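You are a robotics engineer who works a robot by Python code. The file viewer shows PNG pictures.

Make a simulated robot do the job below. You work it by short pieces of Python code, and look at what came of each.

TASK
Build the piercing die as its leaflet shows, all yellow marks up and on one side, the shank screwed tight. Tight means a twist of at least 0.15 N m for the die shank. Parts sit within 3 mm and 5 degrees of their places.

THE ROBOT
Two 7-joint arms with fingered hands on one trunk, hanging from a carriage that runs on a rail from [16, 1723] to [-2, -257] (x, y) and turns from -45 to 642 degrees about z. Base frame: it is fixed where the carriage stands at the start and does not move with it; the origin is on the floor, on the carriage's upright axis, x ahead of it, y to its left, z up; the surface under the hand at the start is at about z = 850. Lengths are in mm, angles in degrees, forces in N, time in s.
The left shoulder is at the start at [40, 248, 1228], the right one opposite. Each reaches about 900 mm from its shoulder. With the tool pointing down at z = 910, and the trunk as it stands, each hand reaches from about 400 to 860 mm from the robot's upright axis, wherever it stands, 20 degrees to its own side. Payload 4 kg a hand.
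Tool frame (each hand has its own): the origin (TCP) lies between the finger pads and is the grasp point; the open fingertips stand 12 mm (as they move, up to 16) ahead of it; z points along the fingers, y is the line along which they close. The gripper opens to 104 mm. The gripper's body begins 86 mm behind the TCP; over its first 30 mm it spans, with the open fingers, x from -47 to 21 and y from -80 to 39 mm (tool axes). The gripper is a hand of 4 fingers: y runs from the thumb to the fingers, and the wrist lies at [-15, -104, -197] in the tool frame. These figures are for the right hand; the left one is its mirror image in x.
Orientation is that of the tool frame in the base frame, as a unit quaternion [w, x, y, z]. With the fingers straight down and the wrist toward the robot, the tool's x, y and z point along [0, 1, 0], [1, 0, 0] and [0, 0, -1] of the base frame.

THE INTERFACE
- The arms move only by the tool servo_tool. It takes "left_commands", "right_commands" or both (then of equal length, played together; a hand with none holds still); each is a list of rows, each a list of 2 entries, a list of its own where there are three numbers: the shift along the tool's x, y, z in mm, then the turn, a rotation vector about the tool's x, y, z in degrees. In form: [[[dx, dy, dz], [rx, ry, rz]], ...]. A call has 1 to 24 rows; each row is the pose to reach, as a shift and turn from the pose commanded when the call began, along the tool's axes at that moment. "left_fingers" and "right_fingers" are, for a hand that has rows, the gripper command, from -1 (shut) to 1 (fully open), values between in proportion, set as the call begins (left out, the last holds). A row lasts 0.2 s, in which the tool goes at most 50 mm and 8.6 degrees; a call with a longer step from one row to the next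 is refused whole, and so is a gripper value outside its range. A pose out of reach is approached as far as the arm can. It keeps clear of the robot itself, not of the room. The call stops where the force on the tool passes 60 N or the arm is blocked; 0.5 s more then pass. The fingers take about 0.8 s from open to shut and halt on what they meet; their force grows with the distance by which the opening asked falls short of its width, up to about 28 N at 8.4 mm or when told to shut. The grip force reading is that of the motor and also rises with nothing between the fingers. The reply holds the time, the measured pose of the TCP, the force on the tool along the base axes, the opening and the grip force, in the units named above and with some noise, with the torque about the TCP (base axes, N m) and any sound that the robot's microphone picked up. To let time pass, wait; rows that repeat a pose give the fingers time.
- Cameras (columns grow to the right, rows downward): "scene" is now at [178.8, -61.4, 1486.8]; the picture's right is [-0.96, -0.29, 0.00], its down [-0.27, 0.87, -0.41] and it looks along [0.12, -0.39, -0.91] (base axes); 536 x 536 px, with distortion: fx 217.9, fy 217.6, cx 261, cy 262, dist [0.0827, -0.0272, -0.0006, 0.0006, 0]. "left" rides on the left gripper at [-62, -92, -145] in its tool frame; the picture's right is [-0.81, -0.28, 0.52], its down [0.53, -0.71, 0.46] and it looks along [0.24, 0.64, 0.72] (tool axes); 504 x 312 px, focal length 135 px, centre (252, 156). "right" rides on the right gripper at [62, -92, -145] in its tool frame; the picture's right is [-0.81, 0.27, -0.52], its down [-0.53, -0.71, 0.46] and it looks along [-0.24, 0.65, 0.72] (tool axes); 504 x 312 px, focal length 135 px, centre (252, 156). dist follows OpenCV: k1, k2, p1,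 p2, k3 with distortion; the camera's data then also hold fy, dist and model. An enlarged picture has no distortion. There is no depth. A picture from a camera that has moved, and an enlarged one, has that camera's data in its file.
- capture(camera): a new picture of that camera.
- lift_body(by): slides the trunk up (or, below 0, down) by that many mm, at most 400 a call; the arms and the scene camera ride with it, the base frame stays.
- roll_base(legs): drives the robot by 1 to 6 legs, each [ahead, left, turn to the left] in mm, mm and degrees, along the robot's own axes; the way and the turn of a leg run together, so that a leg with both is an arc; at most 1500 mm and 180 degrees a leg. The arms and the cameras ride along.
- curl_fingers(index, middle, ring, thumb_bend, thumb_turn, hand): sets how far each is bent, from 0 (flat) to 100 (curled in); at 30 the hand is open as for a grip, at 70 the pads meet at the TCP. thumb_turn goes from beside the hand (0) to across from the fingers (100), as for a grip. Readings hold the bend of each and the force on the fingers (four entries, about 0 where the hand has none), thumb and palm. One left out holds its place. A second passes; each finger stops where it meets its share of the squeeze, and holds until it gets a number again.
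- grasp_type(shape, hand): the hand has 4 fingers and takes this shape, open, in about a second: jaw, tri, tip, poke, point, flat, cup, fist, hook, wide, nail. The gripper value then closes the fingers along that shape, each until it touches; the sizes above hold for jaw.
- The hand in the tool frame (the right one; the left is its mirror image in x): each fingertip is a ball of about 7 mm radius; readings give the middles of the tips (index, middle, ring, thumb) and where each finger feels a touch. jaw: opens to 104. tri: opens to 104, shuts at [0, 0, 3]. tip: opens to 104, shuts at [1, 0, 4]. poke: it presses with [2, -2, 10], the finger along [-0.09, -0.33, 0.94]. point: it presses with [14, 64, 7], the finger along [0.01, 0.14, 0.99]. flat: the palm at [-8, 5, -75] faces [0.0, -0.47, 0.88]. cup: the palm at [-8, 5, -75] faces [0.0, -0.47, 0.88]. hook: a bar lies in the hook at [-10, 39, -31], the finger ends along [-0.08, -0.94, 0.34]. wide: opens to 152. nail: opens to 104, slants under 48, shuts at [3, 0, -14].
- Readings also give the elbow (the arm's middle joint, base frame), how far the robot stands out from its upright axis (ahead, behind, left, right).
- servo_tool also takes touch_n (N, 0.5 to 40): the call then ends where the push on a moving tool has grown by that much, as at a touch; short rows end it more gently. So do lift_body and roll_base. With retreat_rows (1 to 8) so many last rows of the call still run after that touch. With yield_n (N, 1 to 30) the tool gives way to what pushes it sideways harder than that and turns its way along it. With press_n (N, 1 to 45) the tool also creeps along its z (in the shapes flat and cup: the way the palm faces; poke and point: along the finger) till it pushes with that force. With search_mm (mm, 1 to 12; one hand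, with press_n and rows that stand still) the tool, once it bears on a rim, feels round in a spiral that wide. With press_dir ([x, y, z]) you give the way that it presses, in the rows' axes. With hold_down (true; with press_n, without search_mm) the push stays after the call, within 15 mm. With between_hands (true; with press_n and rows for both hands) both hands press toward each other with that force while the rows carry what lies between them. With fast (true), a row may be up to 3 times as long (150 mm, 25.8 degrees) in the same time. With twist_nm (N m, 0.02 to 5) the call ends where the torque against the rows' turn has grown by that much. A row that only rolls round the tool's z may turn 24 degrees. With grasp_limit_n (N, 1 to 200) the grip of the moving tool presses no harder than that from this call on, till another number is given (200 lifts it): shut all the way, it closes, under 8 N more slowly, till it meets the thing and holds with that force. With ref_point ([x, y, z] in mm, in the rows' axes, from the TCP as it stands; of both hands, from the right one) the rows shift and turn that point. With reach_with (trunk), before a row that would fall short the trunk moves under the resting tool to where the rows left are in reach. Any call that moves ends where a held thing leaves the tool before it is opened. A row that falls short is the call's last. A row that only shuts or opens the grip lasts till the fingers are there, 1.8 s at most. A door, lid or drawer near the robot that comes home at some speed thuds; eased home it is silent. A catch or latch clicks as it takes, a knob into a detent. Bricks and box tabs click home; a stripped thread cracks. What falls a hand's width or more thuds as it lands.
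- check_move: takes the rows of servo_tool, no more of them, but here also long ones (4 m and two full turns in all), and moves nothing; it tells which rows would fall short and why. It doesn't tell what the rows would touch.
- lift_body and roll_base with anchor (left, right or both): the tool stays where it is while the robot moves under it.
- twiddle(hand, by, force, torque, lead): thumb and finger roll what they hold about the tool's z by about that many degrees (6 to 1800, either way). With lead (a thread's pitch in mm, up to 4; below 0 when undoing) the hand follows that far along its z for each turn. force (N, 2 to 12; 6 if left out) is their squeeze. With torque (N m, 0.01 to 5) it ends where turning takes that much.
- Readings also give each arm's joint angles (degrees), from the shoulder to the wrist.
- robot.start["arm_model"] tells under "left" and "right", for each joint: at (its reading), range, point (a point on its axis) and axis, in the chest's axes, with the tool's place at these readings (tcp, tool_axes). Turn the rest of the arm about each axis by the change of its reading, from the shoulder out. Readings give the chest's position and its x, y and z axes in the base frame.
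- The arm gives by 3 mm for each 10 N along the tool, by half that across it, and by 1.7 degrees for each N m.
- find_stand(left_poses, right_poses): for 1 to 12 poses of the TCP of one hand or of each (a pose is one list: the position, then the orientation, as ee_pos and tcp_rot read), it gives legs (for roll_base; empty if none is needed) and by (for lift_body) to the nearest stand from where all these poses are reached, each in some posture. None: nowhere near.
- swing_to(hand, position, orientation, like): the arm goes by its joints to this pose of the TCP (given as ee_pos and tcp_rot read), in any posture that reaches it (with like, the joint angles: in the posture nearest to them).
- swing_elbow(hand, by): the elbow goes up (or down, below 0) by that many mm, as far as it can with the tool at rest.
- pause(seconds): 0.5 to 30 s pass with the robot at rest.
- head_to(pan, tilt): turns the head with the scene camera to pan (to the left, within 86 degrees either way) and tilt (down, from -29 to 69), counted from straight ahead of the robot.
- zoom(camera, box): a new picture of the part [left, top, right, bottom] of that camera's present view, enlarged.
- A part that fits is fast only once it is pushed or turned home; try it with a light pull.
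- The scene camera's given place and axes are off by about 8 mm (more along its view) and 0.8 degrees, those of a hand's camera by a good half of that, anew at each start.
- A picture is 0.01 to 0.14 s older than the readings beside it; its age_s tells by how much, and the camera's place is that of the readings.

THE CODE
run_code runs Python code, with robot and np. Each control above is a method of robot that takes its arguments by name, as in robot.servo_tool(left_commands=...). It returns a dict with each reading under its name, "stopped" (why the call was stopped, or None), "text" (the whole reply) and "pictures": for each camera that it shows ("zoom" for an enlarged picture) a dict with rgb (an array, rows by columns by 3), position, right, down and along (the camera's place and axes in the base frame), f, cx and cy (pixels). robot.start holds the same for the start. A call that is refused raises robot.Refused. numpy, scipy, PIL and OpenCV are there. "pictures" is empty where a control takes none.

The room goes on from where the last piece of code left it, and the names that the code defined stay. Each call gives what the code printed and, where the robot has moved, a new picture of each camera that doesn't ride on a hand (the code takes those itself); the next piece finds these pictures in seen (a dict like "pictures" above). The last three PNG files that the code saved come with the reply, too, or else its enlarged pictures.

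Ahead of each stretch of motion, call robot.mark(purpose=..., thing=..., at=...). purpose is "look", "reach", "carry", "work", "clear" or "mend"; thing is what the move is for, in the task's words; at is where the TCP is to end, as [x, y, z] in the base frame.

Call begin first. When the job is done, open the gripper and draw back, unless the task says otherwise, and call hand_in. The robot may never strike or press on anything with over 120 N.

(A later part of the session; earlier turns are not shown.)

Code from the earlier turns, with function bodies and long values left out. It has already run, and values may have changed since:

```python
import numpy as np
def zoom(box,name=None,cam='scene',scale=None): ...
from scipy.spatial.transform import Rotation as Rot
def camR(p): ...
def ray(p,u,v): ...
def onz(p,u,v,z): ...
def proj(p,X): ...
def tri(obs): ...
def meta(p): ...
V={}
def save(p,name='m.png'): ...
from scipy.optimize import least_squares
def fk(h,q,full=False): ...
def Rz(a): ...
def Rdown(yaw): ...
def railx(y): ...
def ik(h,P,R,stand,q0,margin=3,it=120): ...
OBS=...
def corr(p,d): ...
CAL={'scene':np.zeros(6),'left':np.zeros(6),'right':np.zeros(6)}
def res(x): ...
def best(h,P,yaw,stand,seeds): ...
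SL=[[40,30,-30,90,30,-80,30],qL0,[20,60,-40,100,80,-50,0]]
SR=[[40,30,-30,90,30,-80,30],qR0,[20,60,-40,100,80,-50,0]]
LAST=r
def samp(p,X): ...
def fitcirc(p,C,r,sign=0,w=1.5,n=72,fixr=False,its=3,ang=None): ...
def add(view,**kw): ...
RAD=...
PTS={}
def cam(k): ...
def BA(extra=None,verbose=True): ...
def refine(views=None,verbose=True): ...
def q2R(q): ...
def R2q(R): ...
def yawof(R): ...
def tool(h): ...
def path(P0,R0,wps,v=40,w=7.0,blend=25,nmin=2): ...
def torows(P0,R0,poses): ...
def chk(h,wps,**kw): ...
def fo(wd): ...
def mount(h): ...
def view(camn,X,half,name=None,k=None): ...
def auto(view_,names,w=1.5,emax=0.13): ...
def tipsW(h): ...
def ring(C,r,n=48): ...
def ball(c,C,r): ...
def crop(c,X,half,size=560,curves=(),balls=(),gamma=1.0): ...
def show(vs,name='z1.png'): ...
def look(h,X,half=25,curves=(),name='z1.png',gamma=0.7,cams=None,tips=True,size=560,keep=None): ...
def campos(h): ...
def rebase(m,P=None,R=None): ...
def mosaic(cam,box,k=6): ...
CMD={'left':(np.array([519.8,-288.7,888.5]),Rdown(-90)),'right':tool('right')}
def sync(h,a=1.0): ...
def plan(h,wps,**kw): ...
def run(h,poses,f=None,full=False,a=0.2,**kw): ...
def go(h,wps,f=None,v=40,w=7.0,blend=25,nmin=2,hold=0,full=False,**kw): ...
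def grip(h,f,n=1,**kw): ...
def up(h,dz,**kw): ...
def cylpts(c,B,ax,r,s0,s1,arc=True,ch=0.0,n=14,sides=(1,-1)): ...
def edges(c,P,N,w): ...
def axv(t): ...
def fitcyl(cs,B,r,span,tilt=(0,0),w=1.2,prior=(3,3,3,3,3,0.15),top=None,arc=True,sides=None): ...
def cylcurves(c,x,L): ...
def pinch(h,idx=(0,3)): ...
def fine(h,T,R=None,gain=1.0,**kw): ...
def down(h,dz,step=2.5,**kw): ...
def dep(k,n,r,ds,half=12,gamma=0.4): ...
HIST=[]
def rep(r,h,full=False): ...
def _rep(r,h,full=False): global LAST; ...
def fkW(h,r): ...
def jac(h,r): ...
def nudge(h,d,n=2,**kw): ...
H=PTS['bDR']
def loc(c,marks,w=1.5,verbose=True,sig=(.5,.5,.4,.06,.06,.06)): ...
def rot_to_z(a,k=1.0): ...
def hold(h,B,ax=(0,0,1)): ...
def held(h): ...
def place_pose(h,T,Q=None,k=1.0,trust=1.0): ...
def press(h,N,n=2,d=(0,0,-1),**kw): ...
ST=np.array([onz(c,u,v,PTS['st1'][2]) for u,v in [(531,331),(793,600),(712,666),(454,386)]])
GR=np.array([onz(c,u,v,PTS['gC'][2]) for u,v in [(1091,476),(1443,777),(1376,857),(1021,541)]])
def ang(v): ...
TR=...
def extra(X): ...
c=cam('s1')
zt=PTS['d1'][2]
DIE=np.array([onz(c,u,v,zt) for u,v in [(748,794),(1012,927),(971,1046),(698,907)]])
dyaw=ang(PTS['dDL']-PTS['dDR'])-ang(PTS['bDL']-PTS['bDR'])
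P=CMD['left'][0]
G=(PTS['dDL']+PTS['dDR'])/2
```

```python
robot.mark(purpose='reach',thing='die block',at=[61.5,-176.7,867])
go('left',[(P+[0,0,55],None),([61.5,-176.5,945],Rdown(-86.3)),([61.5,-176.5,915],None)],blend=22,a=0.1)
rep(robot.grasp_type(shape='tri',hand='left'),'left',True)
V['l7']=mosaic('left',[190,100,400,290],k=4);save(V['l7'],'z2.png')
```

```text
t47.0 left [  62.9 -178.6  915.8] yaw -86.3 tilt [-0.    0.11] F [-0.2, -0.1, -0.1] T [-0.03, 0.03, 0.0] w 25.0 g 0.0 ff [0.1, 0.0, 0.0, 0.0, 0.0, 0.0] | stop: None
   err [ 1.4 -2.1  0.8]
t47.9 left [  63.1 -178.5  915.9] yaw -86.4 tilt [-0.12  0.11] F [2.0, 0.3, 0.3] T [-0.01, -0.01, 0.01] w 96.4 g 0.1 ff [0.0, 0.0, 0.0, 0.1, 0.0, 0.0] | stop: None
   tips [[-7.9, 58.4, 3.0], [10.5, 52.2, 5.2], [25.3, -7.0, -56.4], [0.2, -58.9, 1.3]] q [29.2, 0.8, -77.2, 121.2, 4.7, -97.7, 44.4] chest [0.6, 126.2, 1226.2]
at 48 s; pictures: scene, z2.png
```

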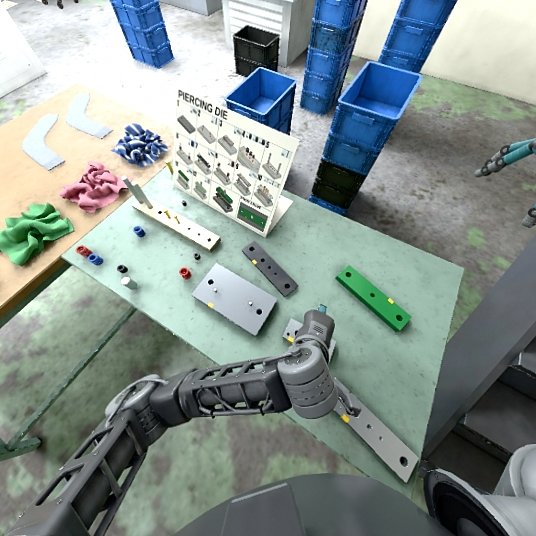

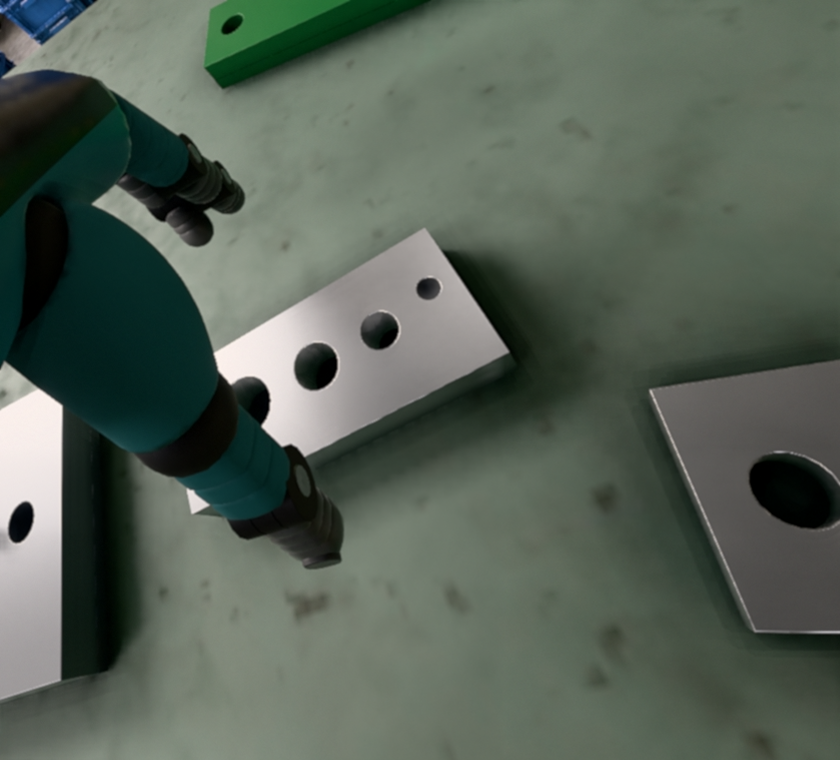

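```python
V['l7']=mosaic('left',[185,90,440,290],k=5)
RAD.update(d1=(11.1,1),d2=(9.15,1),d3=(7.2,1),dDR=(4.25,1),dDL=(4.25,1),gPa=(8.25,1),gPb=(8.25,1),hPL=(8.15,1),hPR=(8.15,1),h1=(6.1,1),h2=(4.65,1),h3=(3.25,1),gC=(6.25,1))
c=cam('s1')
for n in ['hPL','h1','h2','h3','hPR']: PTS[n]=onz(c,*OBS[n]['s1'],866)
nm=['d2','d3','dDR','bPR','gPa','hPL']
auto('l7',nm,w=2.5);BA(extra,verbose=False);auto('l7',nm,w=1.0);BA(extra)
for n in ['bPL','bDL','bDR','bPR','dDL','d1','d2','d3','dDR','hPL']:print(n,PTS[n])
c=cam('l7');print([onz(c,u,v,PTS['d1'][2]) for u,v in [(V['l7']['cx']+(425-248)*1.25,V['l7']['cy']+(229-224)*1.25)]])
```

```text
l7 ['d2 [1.02 0.02] r9.18 e0.06 ', 'd3 [ 1.13 -0.01] r7.23 e0.05 ', 'dDR [1.13 0.15] r4.31 e0.05 ', 'bPR [ 1.61 -0.15] r8.15 e0.05 ', 'gPa [1.15 0.13] r7.99 e0.10 ', 'hPL [ 0.99 -0.08] r8.26 e0.05 ']
l7 ['d2 [-0.03  0.01] r9.16 e0.06 ', 'd3 [ 0.03 -0.04] r7.23 e0.05 ', 'dDR [0.02 0.05] r4.30 e0.05 ', 'bPR [ 0.04 -0.03] r8.12 e0.05 ', 'gPa [0.02 0.04] r7.97 e0.10 ', 'hPL [-0.01 -0.  ] r8.33 e0.05 ']
cal [[ 7.95  3.71 -6.22  0.06  0.7   0.72]
 [ 0.84 -1.34  2.61 -0.03 -0.56 -0.07]
 [ 1.45  1.28 -1.57 -0.38  0.17 -0.26]] 
sd [[0.54 1.12 1.81 0.07 0.05 0.06]
 [1.04 0.96 1.46 0.06 0.04 0.05]
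 [1.2  1.05 1.56 0.06 0.09 0.06]] rms 0.6079394051854213 pt sd [0.33 0.31 1.98]
l0 [ 0.07  0.07  0.13  0.02 -0.    0.11] px 0.71 [('shank', np.float64(2.0))]
l1 [ 0.19  0.25  0.45 -0.07 -0.03 -0.05] px 0.38 [('dow2', np.float64(2.0)), ('bBR', np.float64(2.0))]
l2 [-0.41  0.11 -0.16 -0.01 -0.04  0.  ] px 0.36 []
l3 [-0.15 -0.31 -0.08  0.05 -0.   -0.01] px 0.27 []
l4 [ 0.01 -0.08 -0.17 -0.01  0.03  0.  ] px 0.20 []
l7 [ 0.23 -0.08 -0.05  0.02  0.04 -0.03] px 0.10 []
r0 [ 0.11  0.04 -0.   -0.    0.03  0.02] px 0.52 [('bBL', np.float64(2.0)), ('tabFL', np.float64(2.1))]
r1 [-0.09 -0.02 -0.01 -0.01 -0.03 -0.03] px 0.22 [('bBL', np.float64(2.8))]
s0 [-0.01  0.01  0.08  0.01  0.    0.  ] px 0.27 [('punM', np.float64(2.5))]
s1 [ 0.01 -0.01 -0.1   0.   -0.01  0.  ] px 0.14 [('bBR', np.float64(2.6))]
s2 [-0.  0. -0. -0. -0.  0.] px 0.10 []
s4 [ 0.02  0.01  0.   -0.01  0.01 -0.  ] px 0.02 []
bPL [ 383.84 -170.06  877.14]
bDL [ 352.97 -154.75  877.05]
bDR [ 244.8  -173.66  877.08]
bPR [ 213.77 -168.38  877.08]
dDL [ 115.81 -158.5   872.87]
d1 [  92.84 -175.02  872.87]
d2 [  59.88 -177.11  872.86]
d3 [  31.98 -178.91  872.88]
dDR [   9.36 -185.31  872.85]
hPL [-45.46 -98.94 864.42]
[array([   0.06, -208.  ,  872.87])]
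at 48 s; pictures: 318_zoom.png, 319_zoom.png, 320_zoom.png
```

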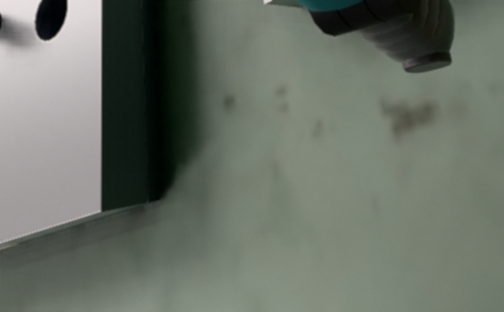

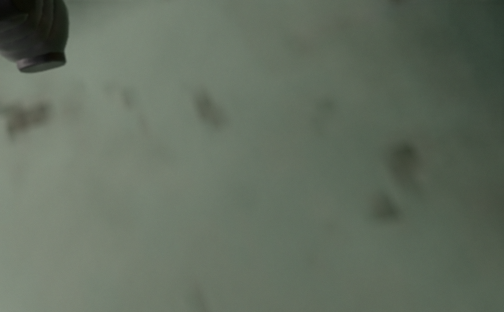

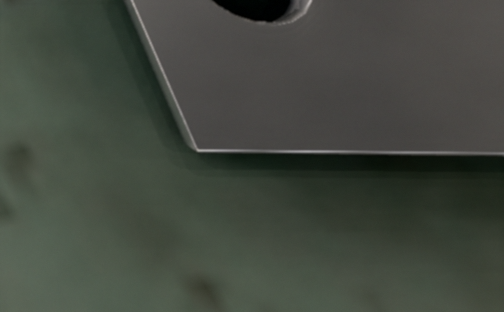

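```python
go('left',[([61.5,-176.5,867.3],Rdown(-86.3))],f=fo(76),v=20,full=True,a=0.1)
grip('left',-1,grasp_limit_n=200)
m=mosaic('left',[200,110,400,290],k=4);save(m,'z2.png')
```

```text
t49.3 left [  60.  -180.7  875.8] yaw -86.7 tilt [-0.51 -2.31] F [-0.2, 0.2, 17.1] T [-0.95, 0.14, -0.03] w 77.9 g 0.0 ff [15.2, 1.3, 0.0, 0.1, 0.1, 0.0] | stop: None
   > left_touch: [[-11.8, 55.9, 8.5], [8.5, 41.5, 7.6], -, -]
   tips [[-10.4, 51.6, 3.0], [9.2, 45.4, 4.0], [25.3, -7.0, -56.4], [-0.1, -45.7, 3.2]] q [27.4, 4.6, -80.6, 118.8, 1.0, -89.3, 46.8] chest [1.1, 125.0, 1228.2]
   (resync, err [-1.5 -4.2  8.5] )
t54.9 left [  60.5 -184.5  879.5] yaw -86.4 tilt [-0.61 -2.43] F [0.1, -7.3, 19.5] T [-0.77, 0.17, 0.07] w 33.9 g 22.3 ff [19.6, 0.0, 0.0, 0.0, 0.0, 0.0] | stop: None
   > left_touch: [[-11.0, 32.7, 10.5], -, -, -]
   tips [[-8.8, 30.3, 3.9], [8.8, 22.9, 1.5], [24.9, -4.9, -63.7], [-2.4, 1.5, -5.9]] q [27.5, 4.3, -80.2, 118.8, 1.2, -89.5, 46.7] chest [0.7, 124.5, 1229.5]
   (resync, err [ 0.5 -3.8  3.7] )
at 58 s; pictures: scene, z2.png
```

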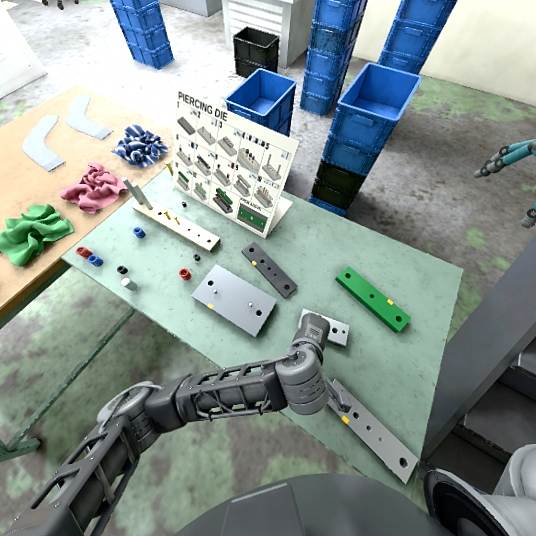

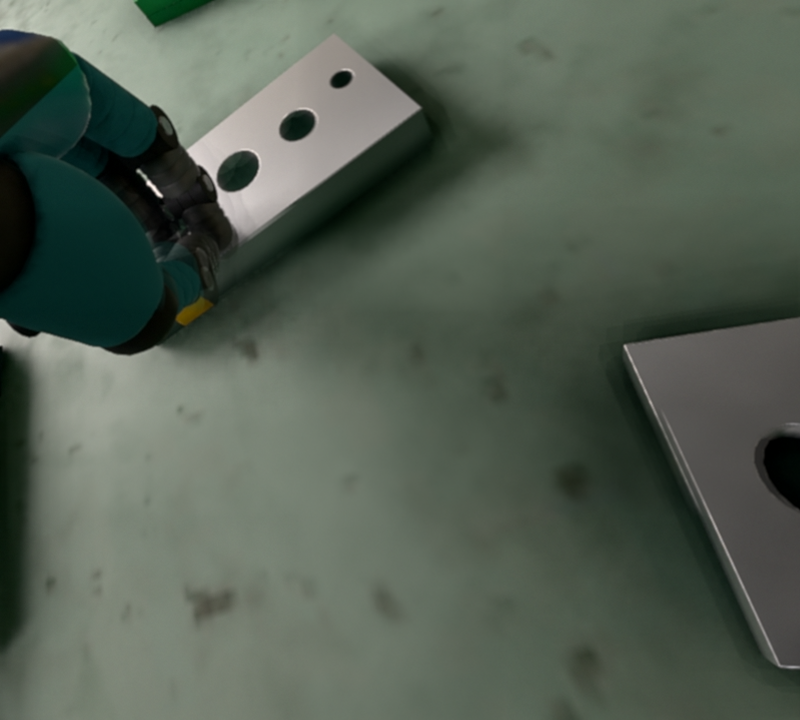

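```python
m=mosaic('left',[200,90,400,290],k=4);save(m,'z2.png');ml=corr(m,CAL['left'])
m=mosaic('scene',[270,280,370,380],k=6);save(m,'z1.png');ms=corr(m,CAL['scene'])
print(HIST[-2]['text']);print(HIST[-1]['text'][:900])
```

```text
time: 49.3
left_ee_pos: [60.0, -180.7, 875.8]
left_tcp_rot: [0.02, 0.999, 0.029, -0.005]
left_wrist_force: [-0.2, 0.2, 17.1]
left_torque: [-0.95, 0.14, -0.03]
left_gripper_width: 77.9
left_grasp_force: 0.0
left_shape: tri
left_bend: [36.0, 40.0, 95.0, 40.0, 99.0]
left_finger forces: [15.2, 1.3, 0.0, 0.1, 0.1, 0.0]
left_fingertips: [[-10.4, 51.6, 3.0], [9.2, 45.4, 4.0], [25.3, -7.0, -56.4], [-0.1, -45.7, 3.2]]
left_touch: [[-11.8, 55.9, 8.5], [8.5, 41.5, 7.6], -, -]
left_joint angles: [27.4, 4.6, -80.6, 118.8, 1.0, -89.3, 46.8]
left_elbow: [312.7, 156.8, 944.9]
right_ee_pos: [-86.1, -515.3, 1175.2]
right_tcp_rot: [0.001, 0.927, 0.374, 0.0]
right_wrist_force: [0.3, -0.1, 0.0]
right_torque: [-0.01, 0.03, -0.02]
right_gripper_width: 103.8
right_grasp_force: 0.0
right_shape: jaw
right_bend: [30.0, 30.0, 30.0, 30.0, 97.0]
right_finger forces: [0.0, 0.0, 0.0, 0.0, 0.1, 0.0]
right_fingertips: [[6.4, 58.1, 2.5], [-11.2, 59.1, 3.8], [-27.4, 59.0, -0.2], [0.3, -58.4, 2.5]]
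right_joint angles: [48.1, 121.2, -38.8, 118.0, 109.4, -55.1, 8.0]
right_elbow: [-423.5, -204.8, 1349.2]
left joints allow a turn about the tool's z of: [190.0, -40.0]
trunk travel left (down, up): [-350.0, 413.0]
robot x, y, heading: [2.9, 126.4, -46.1]
stands out: [476.0, 116.0, 315.0, 610.0]
chest position: [1.1, 125.0, 1228.2]
chest axes: [[0.6947, -0.7193, 0.0005], [0.7193, 0.6947, -0.0003], [-0.0001, 0.0005, 1.0]]
head pan, tilt: [-12.1, 64.0]
time: 54.9
left_ee_pos: [60.5, -184.5, 879.5]
left_tcp_rot: [0.021, 0.999, 0.031, -0.006]
left_wrist_force: [0.1, -7.3, 19.5]
left_mean force: [-0.22, -4.74, 16.71]
left_torque: [-0.77, 0.17, 0.07]
left_gripper_width: 33.9
left_grasp_force: 22.3
left_shape: tri
left_bend: [52.0, 60.0, 100.0, 85.0, 100.0]
left_finger forces: [19.6, 0.0, 0.0, 0.0, 0.0, 0.0]
left_fingertips: [[-8.8, 30.3, 3.9], [8.8, 22.9, 1.5], [24.9, -4.9, -63.7], [-2.4, 1.5, -5.9]]
left_touch: [[-11.0, 32.7, 10.5], -, -, -]
left_joint angles: [27.5, 4.3, -80.2, 118.8, 1.2, -89.5, 46.7]
left_elbow: [312.4, 153.0, 940.6]
right_ee_pos: [-86.9, -515.7, 1175.0]
right_tcp_rot: [0.001, 0.927, 0.374, 0.0]
right_wrist_force: [0.0, 0.7, -0.2]
right_mean force: [-0.03, -0.08, 0.01]
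right_torque: [0.0, 0.03, 0.0]
right_gripper_width: 103.8
right_grasp_force: 0.1
right_shape: jaw
right_bend: [30.0, 30.0, 30.0, 30.0, 97.0]
right_finge
at 59 s; pictures: z2.png, z1.png
```

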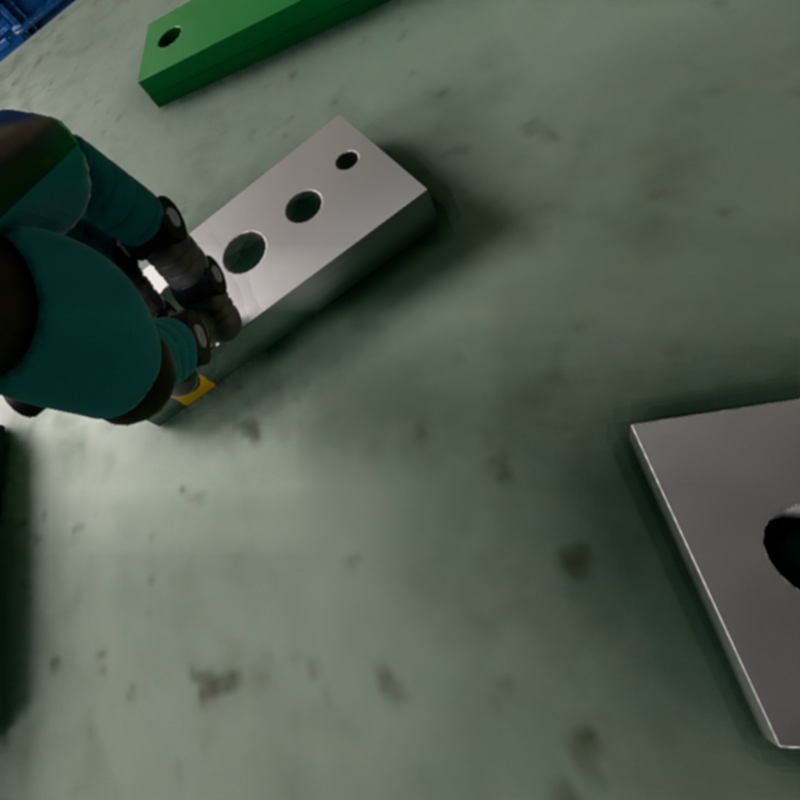

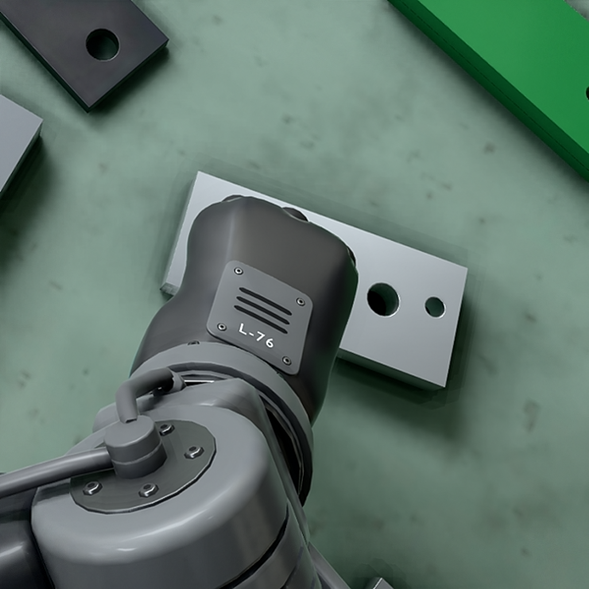

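```python
print('scene',[onz(ms,u,v,872.9) for u,v in [(198,171),(467,268),(445,387),(161,287),(383,299),(435,307)]])
print('left',[onz(ml,u,v,872.9) for u,v in [(339,116),(428,189),(347,160),(304,206),(244,252)]])
print(tipsW('left'),CMD['left'][0])
print(HIST[-3]['text'][:800])
```

```text
scene [array([ 112.74, -245.42,  872.9 ]), array([ -14.58, -269.  ,  872.9 ]), array([ -25.04, -214.63,  872.9 ]), array([ 103.51, -187.95,  872.9 ]), array([  13.53, -235.83,  872.9 ]), array([  -8.33, -244.84,  872.9 ])]
left [array([ -16.46, -266.69,  872.9 ]), array([ -27.02, -212.4 ,  872.9 ]), array([ -10.38, -243.03,  872.9 ]), array([  10.99, -233.78,  872.9 ]), array([  38.55, -228.79,  872.9 ])]
[[  53.56 -215.42  876.98]
 [  70.69 -206.86  878.84]
 [  85.73 -175.38  942.6 ]
 [  58.26 -185.89  885.49]] [  60.5 -184.5  879.5]
time: 47.9
left_ee_pos: [63.1, -178.5, 915.9]
left_tcp_rot: [-0.001, 1.0, 0.031, -0.001]
left_wrist_force: [2.0, 0.3, 0.3]
left_torque: [-0.01, -0.01, 0.01]
left_gripper_width: 96.4
left_grasp_force: 0.1
left_shape: tri
left_bend: [30.0, 35.0, 95.0, 33.0, 97.0]
left_finger forces: [0.0, 0.0, 0.0, 0.1, 0.0, 0.0]
left_fingertips: [[-7.9, 58.4, 3.0], [10.5, 52.2, 5.2], [25.3, -7.0, -56.4], [0.2, -58.9, 1.3]]
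left_joint angles: [29.2, 0.8, -77.2, 121.2, 4.7, -97.7, 44.4]
left_elbow: [304.0, 135.3, 946.4]
right_ee_pos: [-86.3, -514.8, 1175.3]
right_tcp_rot: [0.0, 0.927, 0.374, 0.0]
right_wrist_force: [0.8, 0.5, -0.2]
right_torque: [0.0, 0.03, 0.01]
right_gripper_width: 103.8
right_grasp_force: 0.0
right_shape: jaw
right_bend: [30.0, 30.0, 30.0, 30.0, 97.0]
right_finger forces: [0.1, 0.1, 0.0, 0
at 59 s; pictures: none, as the robot has not moved
```

```python
def run(h,poses,f=None,full=False,a=0.1,**kw):
    poses=list(poses)
    while poses:
        ch,poses=poses[:24],poses[24:];P0,R0=CMD[h]
        arg={h+'_commands':torows(P0,R0,ch)}
        if f is not None:arg[h+'_fingers']=float(f)
        r=rep(robot.servo_tool(**arg,**kw),h,full)
        CMD[h]=(np.array(ch[-1][0],float),ch[-1][1])
        e=tool(h)[0]-CMD[h][0];F=np.linalg.norm(r[h+'_wrist_force'])
        if r['stopped'] or 'press_n' in kw or 'yield_n' in kw or (np.linalg.norm(e)>5 and F<4):
            Rc=CMD[h][1];sync(h);print('   (resync, err',e,')')
            if r['stopped']: break
        else:
            print('   err',e)
            if F<2.5: sync(h,a)
    return r
CMD['left']=(np.array([61.5,-176.5,867.3]),Rdown(-86.3))
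robot.mark(purpose='mend',thing='die block',at=[43,-229,867])
go('left',[([61.5,-178,897],None)],v=20,full=True)
go('left',[([43.3,-229,905],Rdown(-79))],f=fo(80),v=25,hold=1,full=True)
V['l8']=mosaic('left',[200,100,380,260],k=5);save(V['l8'],'z2.png')
```

```text
t60.0 left [  61.1 -177.4  895.9] yaw -86.6 tilt [-0.12  0.11] F [0.0, 0.7, 0.1] T [-0.01, 0.02, -0.03] w 0.1 g 8.9 ff [0.0, 0.1, 0.0, 0.0, 0.0, 0.0] | stop: None
   tips [[-9.2, 10.3, 5.1], [8.6, 1.0, 3.0], [24.4, -6.8, -55.8], [-2.6, 1.4, 2.5]] q [28.2, 2.2, -78.8, 119.8, 3.4, -94.6, 45.3] chest [1.7, 125.9, 1228.3]
   err [-0.4  0.6 -1.1]
t61.4 left [  41.2 -228.   903.7] yaw -79.1 tilt [-0.03  0.34] F [-0.1, 0.5, 1.4] T [0.02, -0.01, -0.02] w 80.1 g 0.1 ff [0.0, 0.1, 0.1, 0.1, 0.0, 0.0] | stop: None
   tips [[-8.1, 46.8, 3.7], [9.1, 47.4, 4.5], [24.2, -7.0, -54.9], [-0.1, -48.3, 2.8]] q [36.6, -6.8, -81.2, 108.2, 6.2, -96.6, 55.9] chest [1.7, 126.1, 1227.9]
   err [-2.1  1.  -1.3]
at 61 s; pictures: scene, z2.png
```

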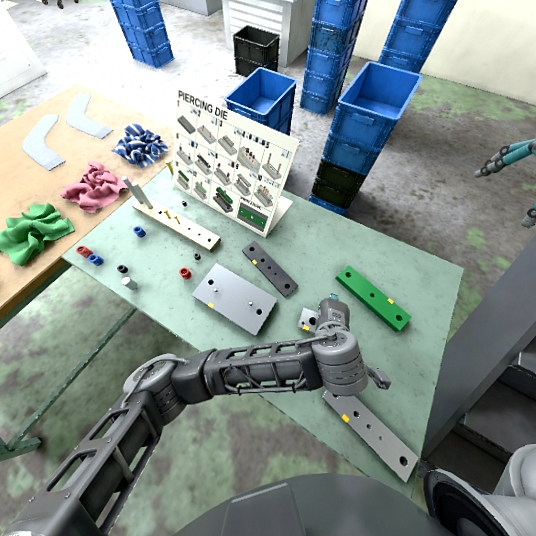

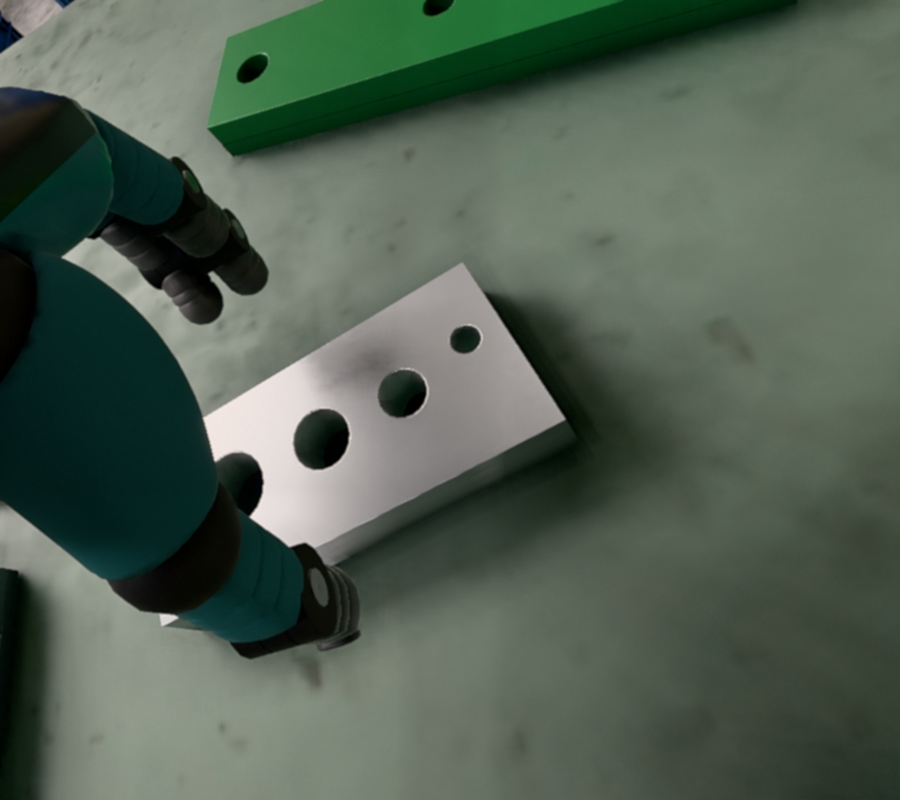

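```python
A0=(PTS['bPL']+PTS['bPR'])/2;Ay=ang(PTS['bPL']-PTS['bPR'])
def toA(P): return Rz(-Ay)@(np.array(P)-A0)
def fromA(p): return A0+Rz(Ay)@np.array(p,float)
print(A0,Ay,[toA(PTS[n]) for n in ['bPL','bPR','bDL','bDR']])
def local(names,a,b,La,Lb):
    th=ang(PTS[a]-PTS[b])-ang(np.array(La)-Lb);mid=(PTS[a]+PTS[b])/2;Lm=(np.array(La)+Lb)/2
    return {n:np.r_[(Rz(-th)@(PTS[n]-mid)+Lm)[:2],0] for n in names}
MODEL={'die':local(['dDL','d1','d2','d3','dDR'],'dDL','dDR',toA(PTS['bDL']),toA(PTS['bDR'])),
 'strip':local(['stPL','st1','st2','st3','stPR'],'stPL','stPR',[85,0,0],[-85,0,0]),
 'hold':local(['hPL','h1','h2','h3','hPR'],'hPL','hPR',[85,0,0],[-85,0,0]),
 'green':local(['gPa','gC','gPb'],'gPb','gPa',[85,0,0],[-85,0,0])}
print(MODEL)
def fitplate(name,cs,P,R,use=None,w=2.0,sig=(5,5,0.01,0.01,0.01,3),extra_edges=None):
    """top-face origin P, rotation R; holes seen in cams cs"""
    M=MODEL[name];P=np.array(P,float);x=np.zeros(6)
    pose=lambda x:(P+x[:3],Rot.from_rotvec(np.radians(x[3:])).as_matrix()@R)
    for it in range(2):
        O=[];Pc,Rc=pose(x)
        for i,c in enumerate(cs):
            for n in (use[i] if use else M):
                C0=Pc+Rc@M[n];r,sg=RAD[n]
                C,rr,e=fitcirc(c,C0,r,sg,w=w if it==0 else 0.8)
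                if e<0.16 and abs(rr-r)<0.5: O.append((c,n,proj(c,C)[0],c['f']/np.linalg.norm(C-c['position']),rr))
        f=lambda x:np.r_[np.concatenate([(proj(c,pose(x)[0]+pose(x)[1]@M[n])[0]-uv)/k/0.1 for c,n,uv,k,_ in O]),x/sig]
        s=least_squares(f,x,loss='soft_l1');x=s.x
    Pc,Rc=pose(x)
    print(name,Pc,'yaw %.2f'%ang(Rc[:,0]),'tilt',np.degrees(Rc[:2,2]),'used',[(o[0]['cam'][0],o[1],round(o[4],2)) for o in O],'res %.2f'%(np.abs(s.fun[:-6]).max()*0.1))
    return Pc,Rc
c=cam('l8');a,b=onz(c,321,438,872.9),onz(c,465,339,872.9);M=MODEL['die']
th=ang(a-b)-ang(M['d2']-M['dDR']);Pd,Rd=fitplate('die',[c],a-Rz(th)@M['d2'],Rz(th),use=[['d2','d3','dDR']])
print([Rd.T@(onz(c,u,v,872.9)-Pd) for u,v in [(463,264),(566,420),(161,626)]])
```

```text
[ 298.8  -169.22  877.11] -0.5658580807122383 [array([85.04,  0.  ,  0.03]), array([-85.04,   0.  ,  -0.03]), array([54.02, 15.01, -0.06]), array([-53.96,  -4.97,  -0.03])]
{'die': {'dDL': array([54.  , 15.01,  0.  ]), 'd1': array([30.02, -0.02,  0.  ]), 'd2': array([-3.  , -0.01,  0.  ]), 'd3': array([-30.96,  -0.02,   0.  ]), 'dDR': array([-53.94,  -4.97,   0.  ])}, 'strip': {'stPL': array([85.05,  0.  ,  0.  ]), 'st1': array([30.03, -0.02,  0.  ]), 'st2': array([-2.99, -0.04,  0.  ]), 'st3': array([-31.02,  -0.02,   0.  ]), 'stPR': array([-85.05,  -0.  ,   0.  ])}, 'hold': {'hPL': array([85.2, -0. ,  0. ]), 'h1': array([29.95,  0.06,  0.  ]), 'h2': array([-3.19,  0.04,  0.  ]), 'h3': array([-31.11,   0.06,   0.  ]), 'hPR': array([-85.2,  -0. ,   0. ])}, 'green': {'gPa': array([-85.04,  -0.  ,   0.  ]), 'gC': array([0.04, 0.01, 0.  ]), 'gPb': array([85.04,  0.  ,  0.  ])}}
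die [  42.83 -229.22  872.9 ] yaw 10.26 tilt [-0. -0.] used [('l', 'd2', np.float64(9.12)), ('l', 'd3', np.float64(7.17)), ('l', 'dDR', np.float64(4.21))] res 0.30
[array([-64.36, -26.92,   0.  ]), array([-64.89,  27.62,   0.  ]), array([63.67, 27.81,  0.  ])]
at 61 s; pictures: none, as the robot has not moved
```

```python
robot.mark(purpose='reach',thing='die block',at=[42,-230,867])
go('left',[([42.3,-230,867.5],Rdown(-79.7))],v=10,touch_n=4,full=True)
V['l9']=mosaic('left',[200,100,380,260],k=5);save(V['l9'],'z2.png')
Pd2,Rd2=fitplate('die',[cam('l9')],Pd,Rd,use=[['d2','d3','dDR']],sig=(5,5,3,0.01,0.01,3))
```

```text
t63.4 left [  39.9 -229.3  866.7] yaw -79.8 tilt [-0.02  0.23] F [0.2, 0.4, -0.6] T [-0.03, 0.02, 0.0] w 80.1 g 0.0 ff [0.1, 0.1, 0.0, 0.0, 0.1, 0.1] | stop: None
   tips [[-8.1, 46.8, 3.7], [9.1, 47.4, 4.5], [24.2, -7.0, -54.9], [-0.1, -48.3, 2.8]] q [41.6, -4.4, -87.7, 105.2, 9.8, -90.3, 63.0] chest [1.7, 126.0, 1227.9]
   err [-2.4  0.7 -0.8]
die [  42.4  -229.35  872.3 ] yaw 10.26 tilt [ 0. -0.] used [('l', 'd2', np.float64(9.31)), ('l', 'd3', np.float64(7.33)), ('l', 'dDR', np.float64(4.28))] res 0.04
at 63 s; pictures: scene, z2.png
```

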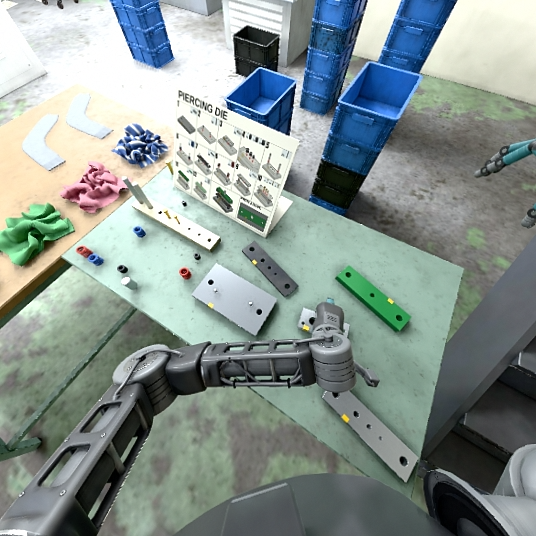

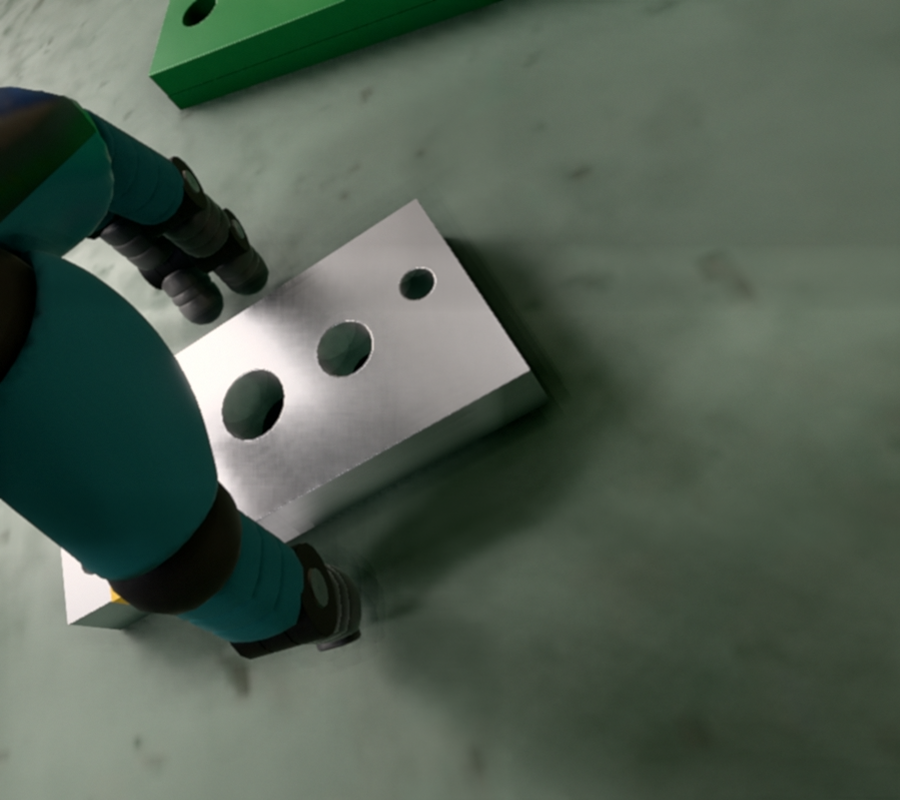

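```python
grip('left',-1,grasp_limit_n=200)
r=LAST
if 48<r['left_gripper_width']<60:
    robot.mark(purpose='carry',thing='die block',at=[299,-169,891])
    up('left',40,v=14,full=True)
    P,R=tool('left');V['l10']=mosaic('left',[200,100,380,260],k=5);save(V['l10'],'z2.png')
    Pd3,Rd3=fitplate('die',[cam('l10')],Pd2+[0,0,P[2]-866.7],Rd2,use=[['d2','d3','dDR']],sig=(5,5,3,3,3,3),w=3)
```

```text
t65.6 left [  39.7 -229.3  866.9] yaw -79.9 tilt [-0.03  0.34] F [-0.1, -0.3, 0.1] T [0.04, 0.04, -0.03] w 45.6 g 28.3 ff [13.4, 13.2, 0.0, 0.0, 25.7, 0.1] | stop: None
   > left_touch: [[-8.1, 28.9, 3.8], [8.8, 29.3, 2.4], -, [0.2, -27.0, 3.3]]
   tips [[-8.1, 32.1, 3.9], [8.8, 33.8, 2.9], [24.5, -6.8, -62.0], [0.1, -31.7, 2.5]] q [41.6, -4.4, -87.7, 105.2, 9.9, -90.3, 62.9] chest [1.8, 125.9, 1227.9]
   err [-2.36  0.63 -0.52]
at 66 s; pictures: scene
```

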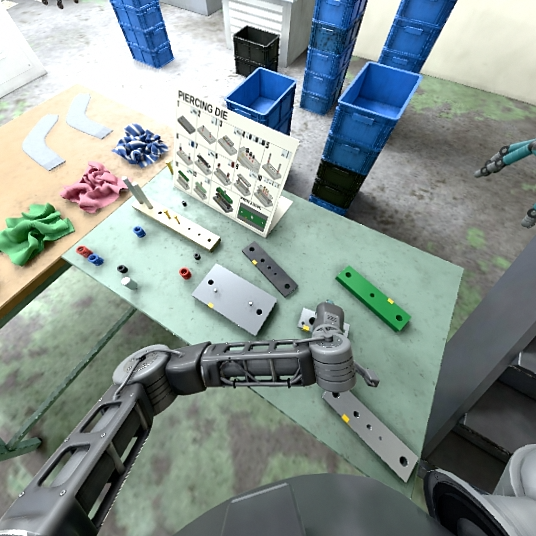

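```python
robot.mark(purpose='carry',thing='die block',at=[299,-169,891])
up('left',50,v=16,full=True)
P,R=tool('left');V['l10']=mosaic('left',[200,100,380,260],k=5);save(V['l10'],'z2.png')
Pd3,Rd3=fitplate('die',[cam('l10')],Pd2+[0,0,P[2]-866.7],Rd2,use=[['d2','d3','dDR']],sig=(5,5,3,3,3,3),w=3)
```

```text
t67.7 left [  42.1 -231.1  916.8] yaw -79.7 tilt [-0.23 -0.02] F [0.1, -0.9, -9.5] T [-0.01, 0.01, 0.04] w 44.2 g 28.4 ff [12.9, 13.0, 0.1, 0.0, 25.9, 0.0] | stop: None
   > left_touch: [[-10.0, 29.2, 3.8], [8.4, 28.6, 4.5], -, [0.2, -26.8, 3.4]]
   tips [[-8.8, 33.2, 3.5], [8.3, 33.1, 4.0], [25.2, -4.5, -64.4], [0.1, -31.7, 2.5]] q [50.7, -5.9, -87.4, 108.7, 18.2, -94.5, 67.4] chest [0.5, 125.4, 1228.8]
   err [ 0.04 -1.17 -0.62]
die [  44.82 -230.8   920.88] yaw 9.46 tilt [2.8  0.47] used [('l', 'd2', np.float64(9.28)), ('l', 'd3', np.float64(7.31)), ('l', 'dDR', np.float64(4.26))] res 0.02
at 68 s; pictures: scene, z2.png
```

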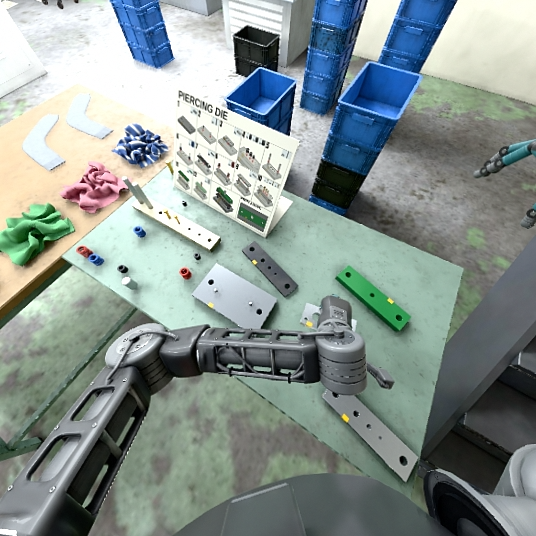

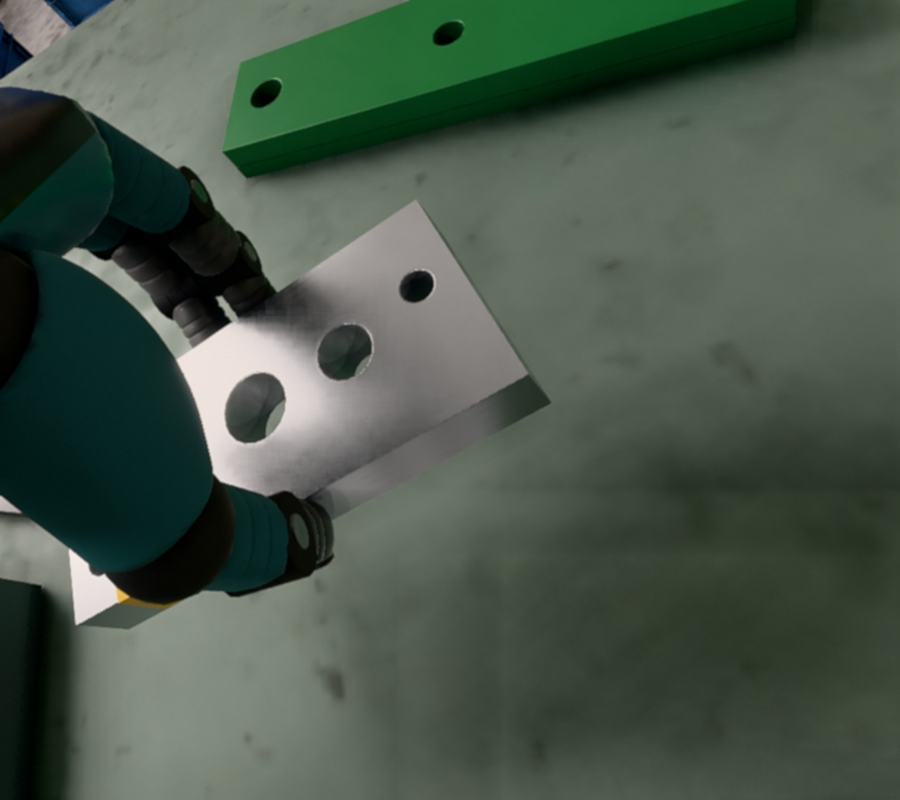

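```python
HP={}
def holdp(h,P,R):
    Pt,Rt=tool(h);HP[h]=(Rt.T@(P-Pt),Rt.T@R)
def heldp(h):
    Pt,Rt=tool(h);return Pt+Rt@HP[h][0],Rt@HP[h][1]
def toolfor(h,P,R):
    Rt=R@HP[h][1].T;return np.array(P)-Rt@HP[h][0],Rt
holdp('left',Pd3,Rot.from_rotvec([0,np.radians(-0.8),0]).as_matrix()@Rd3)
Pn,Rn=toolfor('left',fromA([0,0,43]),Rz(Ay));print(Pn,yawof(Rn))
P=CMD['left'][0]
go('left',[(P*0.6+Pn*0.4+[0,0,18],None),(Pn+[0,0,14],Rn),(Pn,None)],v=32,blend=30,full=True)
V['l11']=mosaic('left',[190,100,400,290],k=5);save(V['l11'],'z2.png')
V['s11']=view('scene',fromA([0,0,20]),105);save(V['s11'],'z1.png')
```

```text
[ 296.22 -169.04  915.93] -89.6897434831906
t70.4 left [ 296.4 -168.8  913.9] yaw -89.7 tilt [1.49 0.23] F [-0.1, 0.8, -9.8] T [0.0, 0.03, 0.0] w 44.0 g 28.1 ff [13.3, 12.6, 0.0, 0.0, 25.9, 0.0] | stop: None
   > left_touch: [[-8.8, 29.2, 4.0], [8.9, 28.0, 3.3], -, [-1.0, -27.2, 3.0]]
   tips [[-8.8, 33.2, 3.5], [7.8, 32.3, 4.1], [25.2, -4.5, -64.4], [-2.2, -31.8, 2.7]] q [55.4, 38.8, -76.3, 124.9, 39.0, -69.1, 39.8] chest [1.4, 126.4, 1228.0]
   err [ 0.18  0.24 -2.03]
at 70 s; pictures: scene, z2.png, z1.png
```

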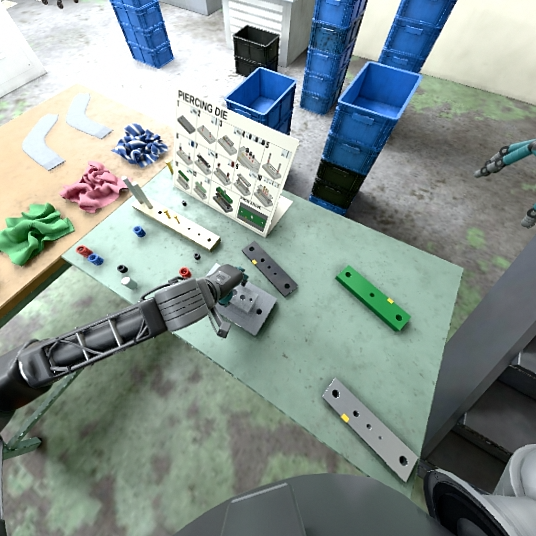

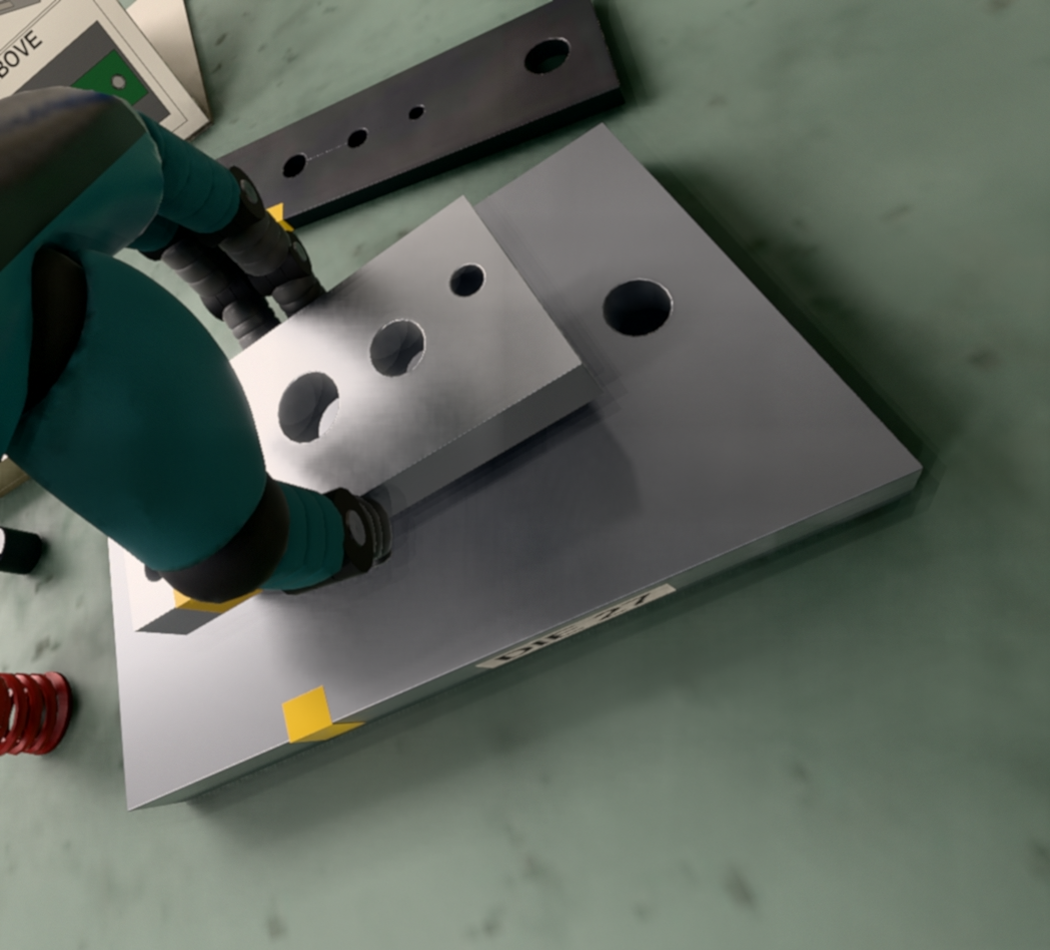

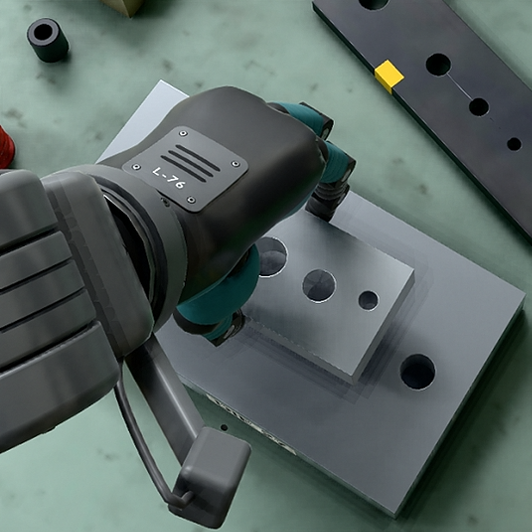

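```python
def rectlines(a,b,z=0,which='FBLR'):
    L={'F':([-a,b,z],[a,b,z]),'B':([-a,-b,z],[a,-b,z]),'L':([a,-b,z],[a,b,z]),'R':([-a,-b,z],[-a,b,z])}
    return [tuple(map(np.array,L[k])) for k in which]
def lineobs(c,P,R,lines,w,step=5):
    Ls=[];Ts=[]
    for A,B in lines:
        n=max(3,int(np.linalg.norm(B-A)/step))
        for s in np.linspace(0.04,0.96,n): Ls.append(A+(B-A)*s);Ts.append((B-A)/np.linalg.norm(B-A))
    Ls=np.array(Ls,float);X=P+Ls@R.T;T=np.array(Ts)@R.T
    d=X-c['position'];d/=np.linalg.norm(d,axis=1)[:,None];N=np.cross(d,T);N/=np.linalg.norm(N,axis=1)[:,None]
    Q,ok=edges(c,X,N,w)
    d=Q-c['position'];d/=np.linalg.norm(d,axis=1)[:,None];N2=np.cross(d,T);N2/=np.linalg.norm(N2,axis=1)[:,None]
    return Ls[ok],Q[ok],N2[ok]
DIM={'die':(64,28,20),'base':(110,60,24),'strip':(105,28,8),'hold':(105,28,12),'green':(105,28,22)}
MODEL['base']={'bPL':np.array([85.,0,0]),'bPR':np.array([-85.,0,0])}
for k in ('strip','hold','green','die'):
    for n in MODEL[k]: MODEL[k][n]=np.round(MODEL[k][n])
def fitplate(name,cs,P,R,use=None,w=2.0,sig=(5,5,0.01,0.01,0.01,3),lines='FBLR',verbose=True,more=()):
    M=MODEL[name];P=np.array(P,float);x=np.zeros(6)
    pose=lambda x:(P+x[:3],Rot.from_rotvec(np.radians(x[3:])).as_matrix()@R)
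    LN=rectlines(*DIM[name][:2],which=lines)+list(more)
    for it in range(4):
        O=[];E=[];Pc,Rc=pose(x);ww=[w,w*0.7,0.8,0.6][it]
        for i,c in enumerate(cs):
            for n in (use[i] if use else M):
                C0=Pc+Rc@M[n];r,sg=RAD[n]
                C,rr,e=fitcirc(c,C0,r,sg,w=max(ww,0.8))
                if e<0.16 and abs(rr-r)<0.5: O.append((c,n,proj(c,C)[0],c['f']/np.linalg.norm(C-c['position']),rr))
            if LN: E.append(lineobs(c,Pc,Rc,LN,ww))
        def f(x):
            p,r=pose(x)
            return np.concatenate([(proj(c,p+r@M[n])[0]-uv)/k/0.07 for c,n,uv,k,_ in O]+[((p+L@r.T-Q)*N).sum(1)/0.3 for L,Q,N in E]+[x/sig])
        s=least_squares(f,x,loss='cauchy' if it else 'soft_l1',f_scale=1.5);x=s.x
    Pc,Rc=pose(x)
    if verbose: print(name,Pc,'A',toA(Pc),'yaw %.2f'%(ang(Rc[:,0])-Ay),'tilt',np.degrees(Rc[:2,2]),'used',[o[0]['cam'][0]+o[1] for o in O],'holeres %.2f'%(np.abs(s.fun[:2*len(O)]).max()*0.07 if O else 0),'edges',[len(e[0]) for e in E],'med %.2f'%(np.median(np.abs(s.fun[2*len(O):-6]))*0.3 if E else 0))
    return Pc,Rc
def locbase(c,use=('bPL','bPR'),w=1.5,lines='FBLR'):
    P,R=fitplate('base',[c],A0,Rz(Ay),use=[use],w=w,sig=(.7,.7,.5,.08,.08,.15),lines=lines)
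    Q=Rz(Ay)@R.T;q=dict(c);q['position']=A0+Q@(c['position']-P);q['right'],q['down'],q['along']=(Q@camR(c)).T;return q
def platecurves(name,P,R,holes=True,bottom=True):
    a,b,t=DIM[name];k=np.array([[a,b,0],[-a,b,0],[-a,-b,0],[a,-b,0],[a,b,0]],float)
    out=[P+k@R.T]+([P+(k[:2]-[0,0,t])@R.T] if bottom else [])
    if holes: out+=[P+ring(m,RAD[n][0])@R.T for n,m in MODEL[name].items()]
    return out
# measure outline sizes in the first pictures
c=cam('s1')
for nm,(a,b) in dict(die=('dDL','dDR'),strip=('stPL','stPR'),hold=('hPL','hPR'),green=('gPb','gPa'),base=('bPL','bPR')).items():
    M=MODEL[nm];th=ang(PTS[a]-PTS[b])-ang(M[a]-M[b]);R=Rz(th);P=(PTS[a]+PTS[b])/2-R@(M[a]+M[b])/2;o=[]
    for k in 'FBLR':
        L,Q,N=lineobs(c,P,R,rectlines(*DIM[nm][:2],which=k),1.5);Z=np.array([onz(c,*uv,P[2]) for uv in proj(c,Q)]);l=(Z-P)@R
        o.append(round(np.median(l[:,1 if k in 'FB' else 0]),2))
    print(nm,P,round(th,2),o)
```

```text
die [  62.9  -176.89  872.86] 3.65 [np.float64(27.82), np.float64(-27.81), np.float64(65.1), np.float64(-64.97)]
strip [ 263.43 -309.31  862.39] -18.61 [np.float64(27.9), np.float64(-28.02), np.float64(104.13), np.float64(-104.9)]
hold [-128.5   -79.89  865.21] -12.92 [np.float64(28.1), np.float64(-27.9), np.float64(105.35), np.float64(-104.93)]
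green [ -39.75 -380.7   874.86] 162.45 [np.float64(27.79), np.float64(-27.98), np.float64(104.94), np.float64(-104.26)]
base [ 298.8  -169.22  877.11] -0.57 [np.float64(60.02), np.float64(-59.81), np.float64(109.8), np.float64(-109.98)]
at 70 s; pictures: none, as the robot has not moved
```

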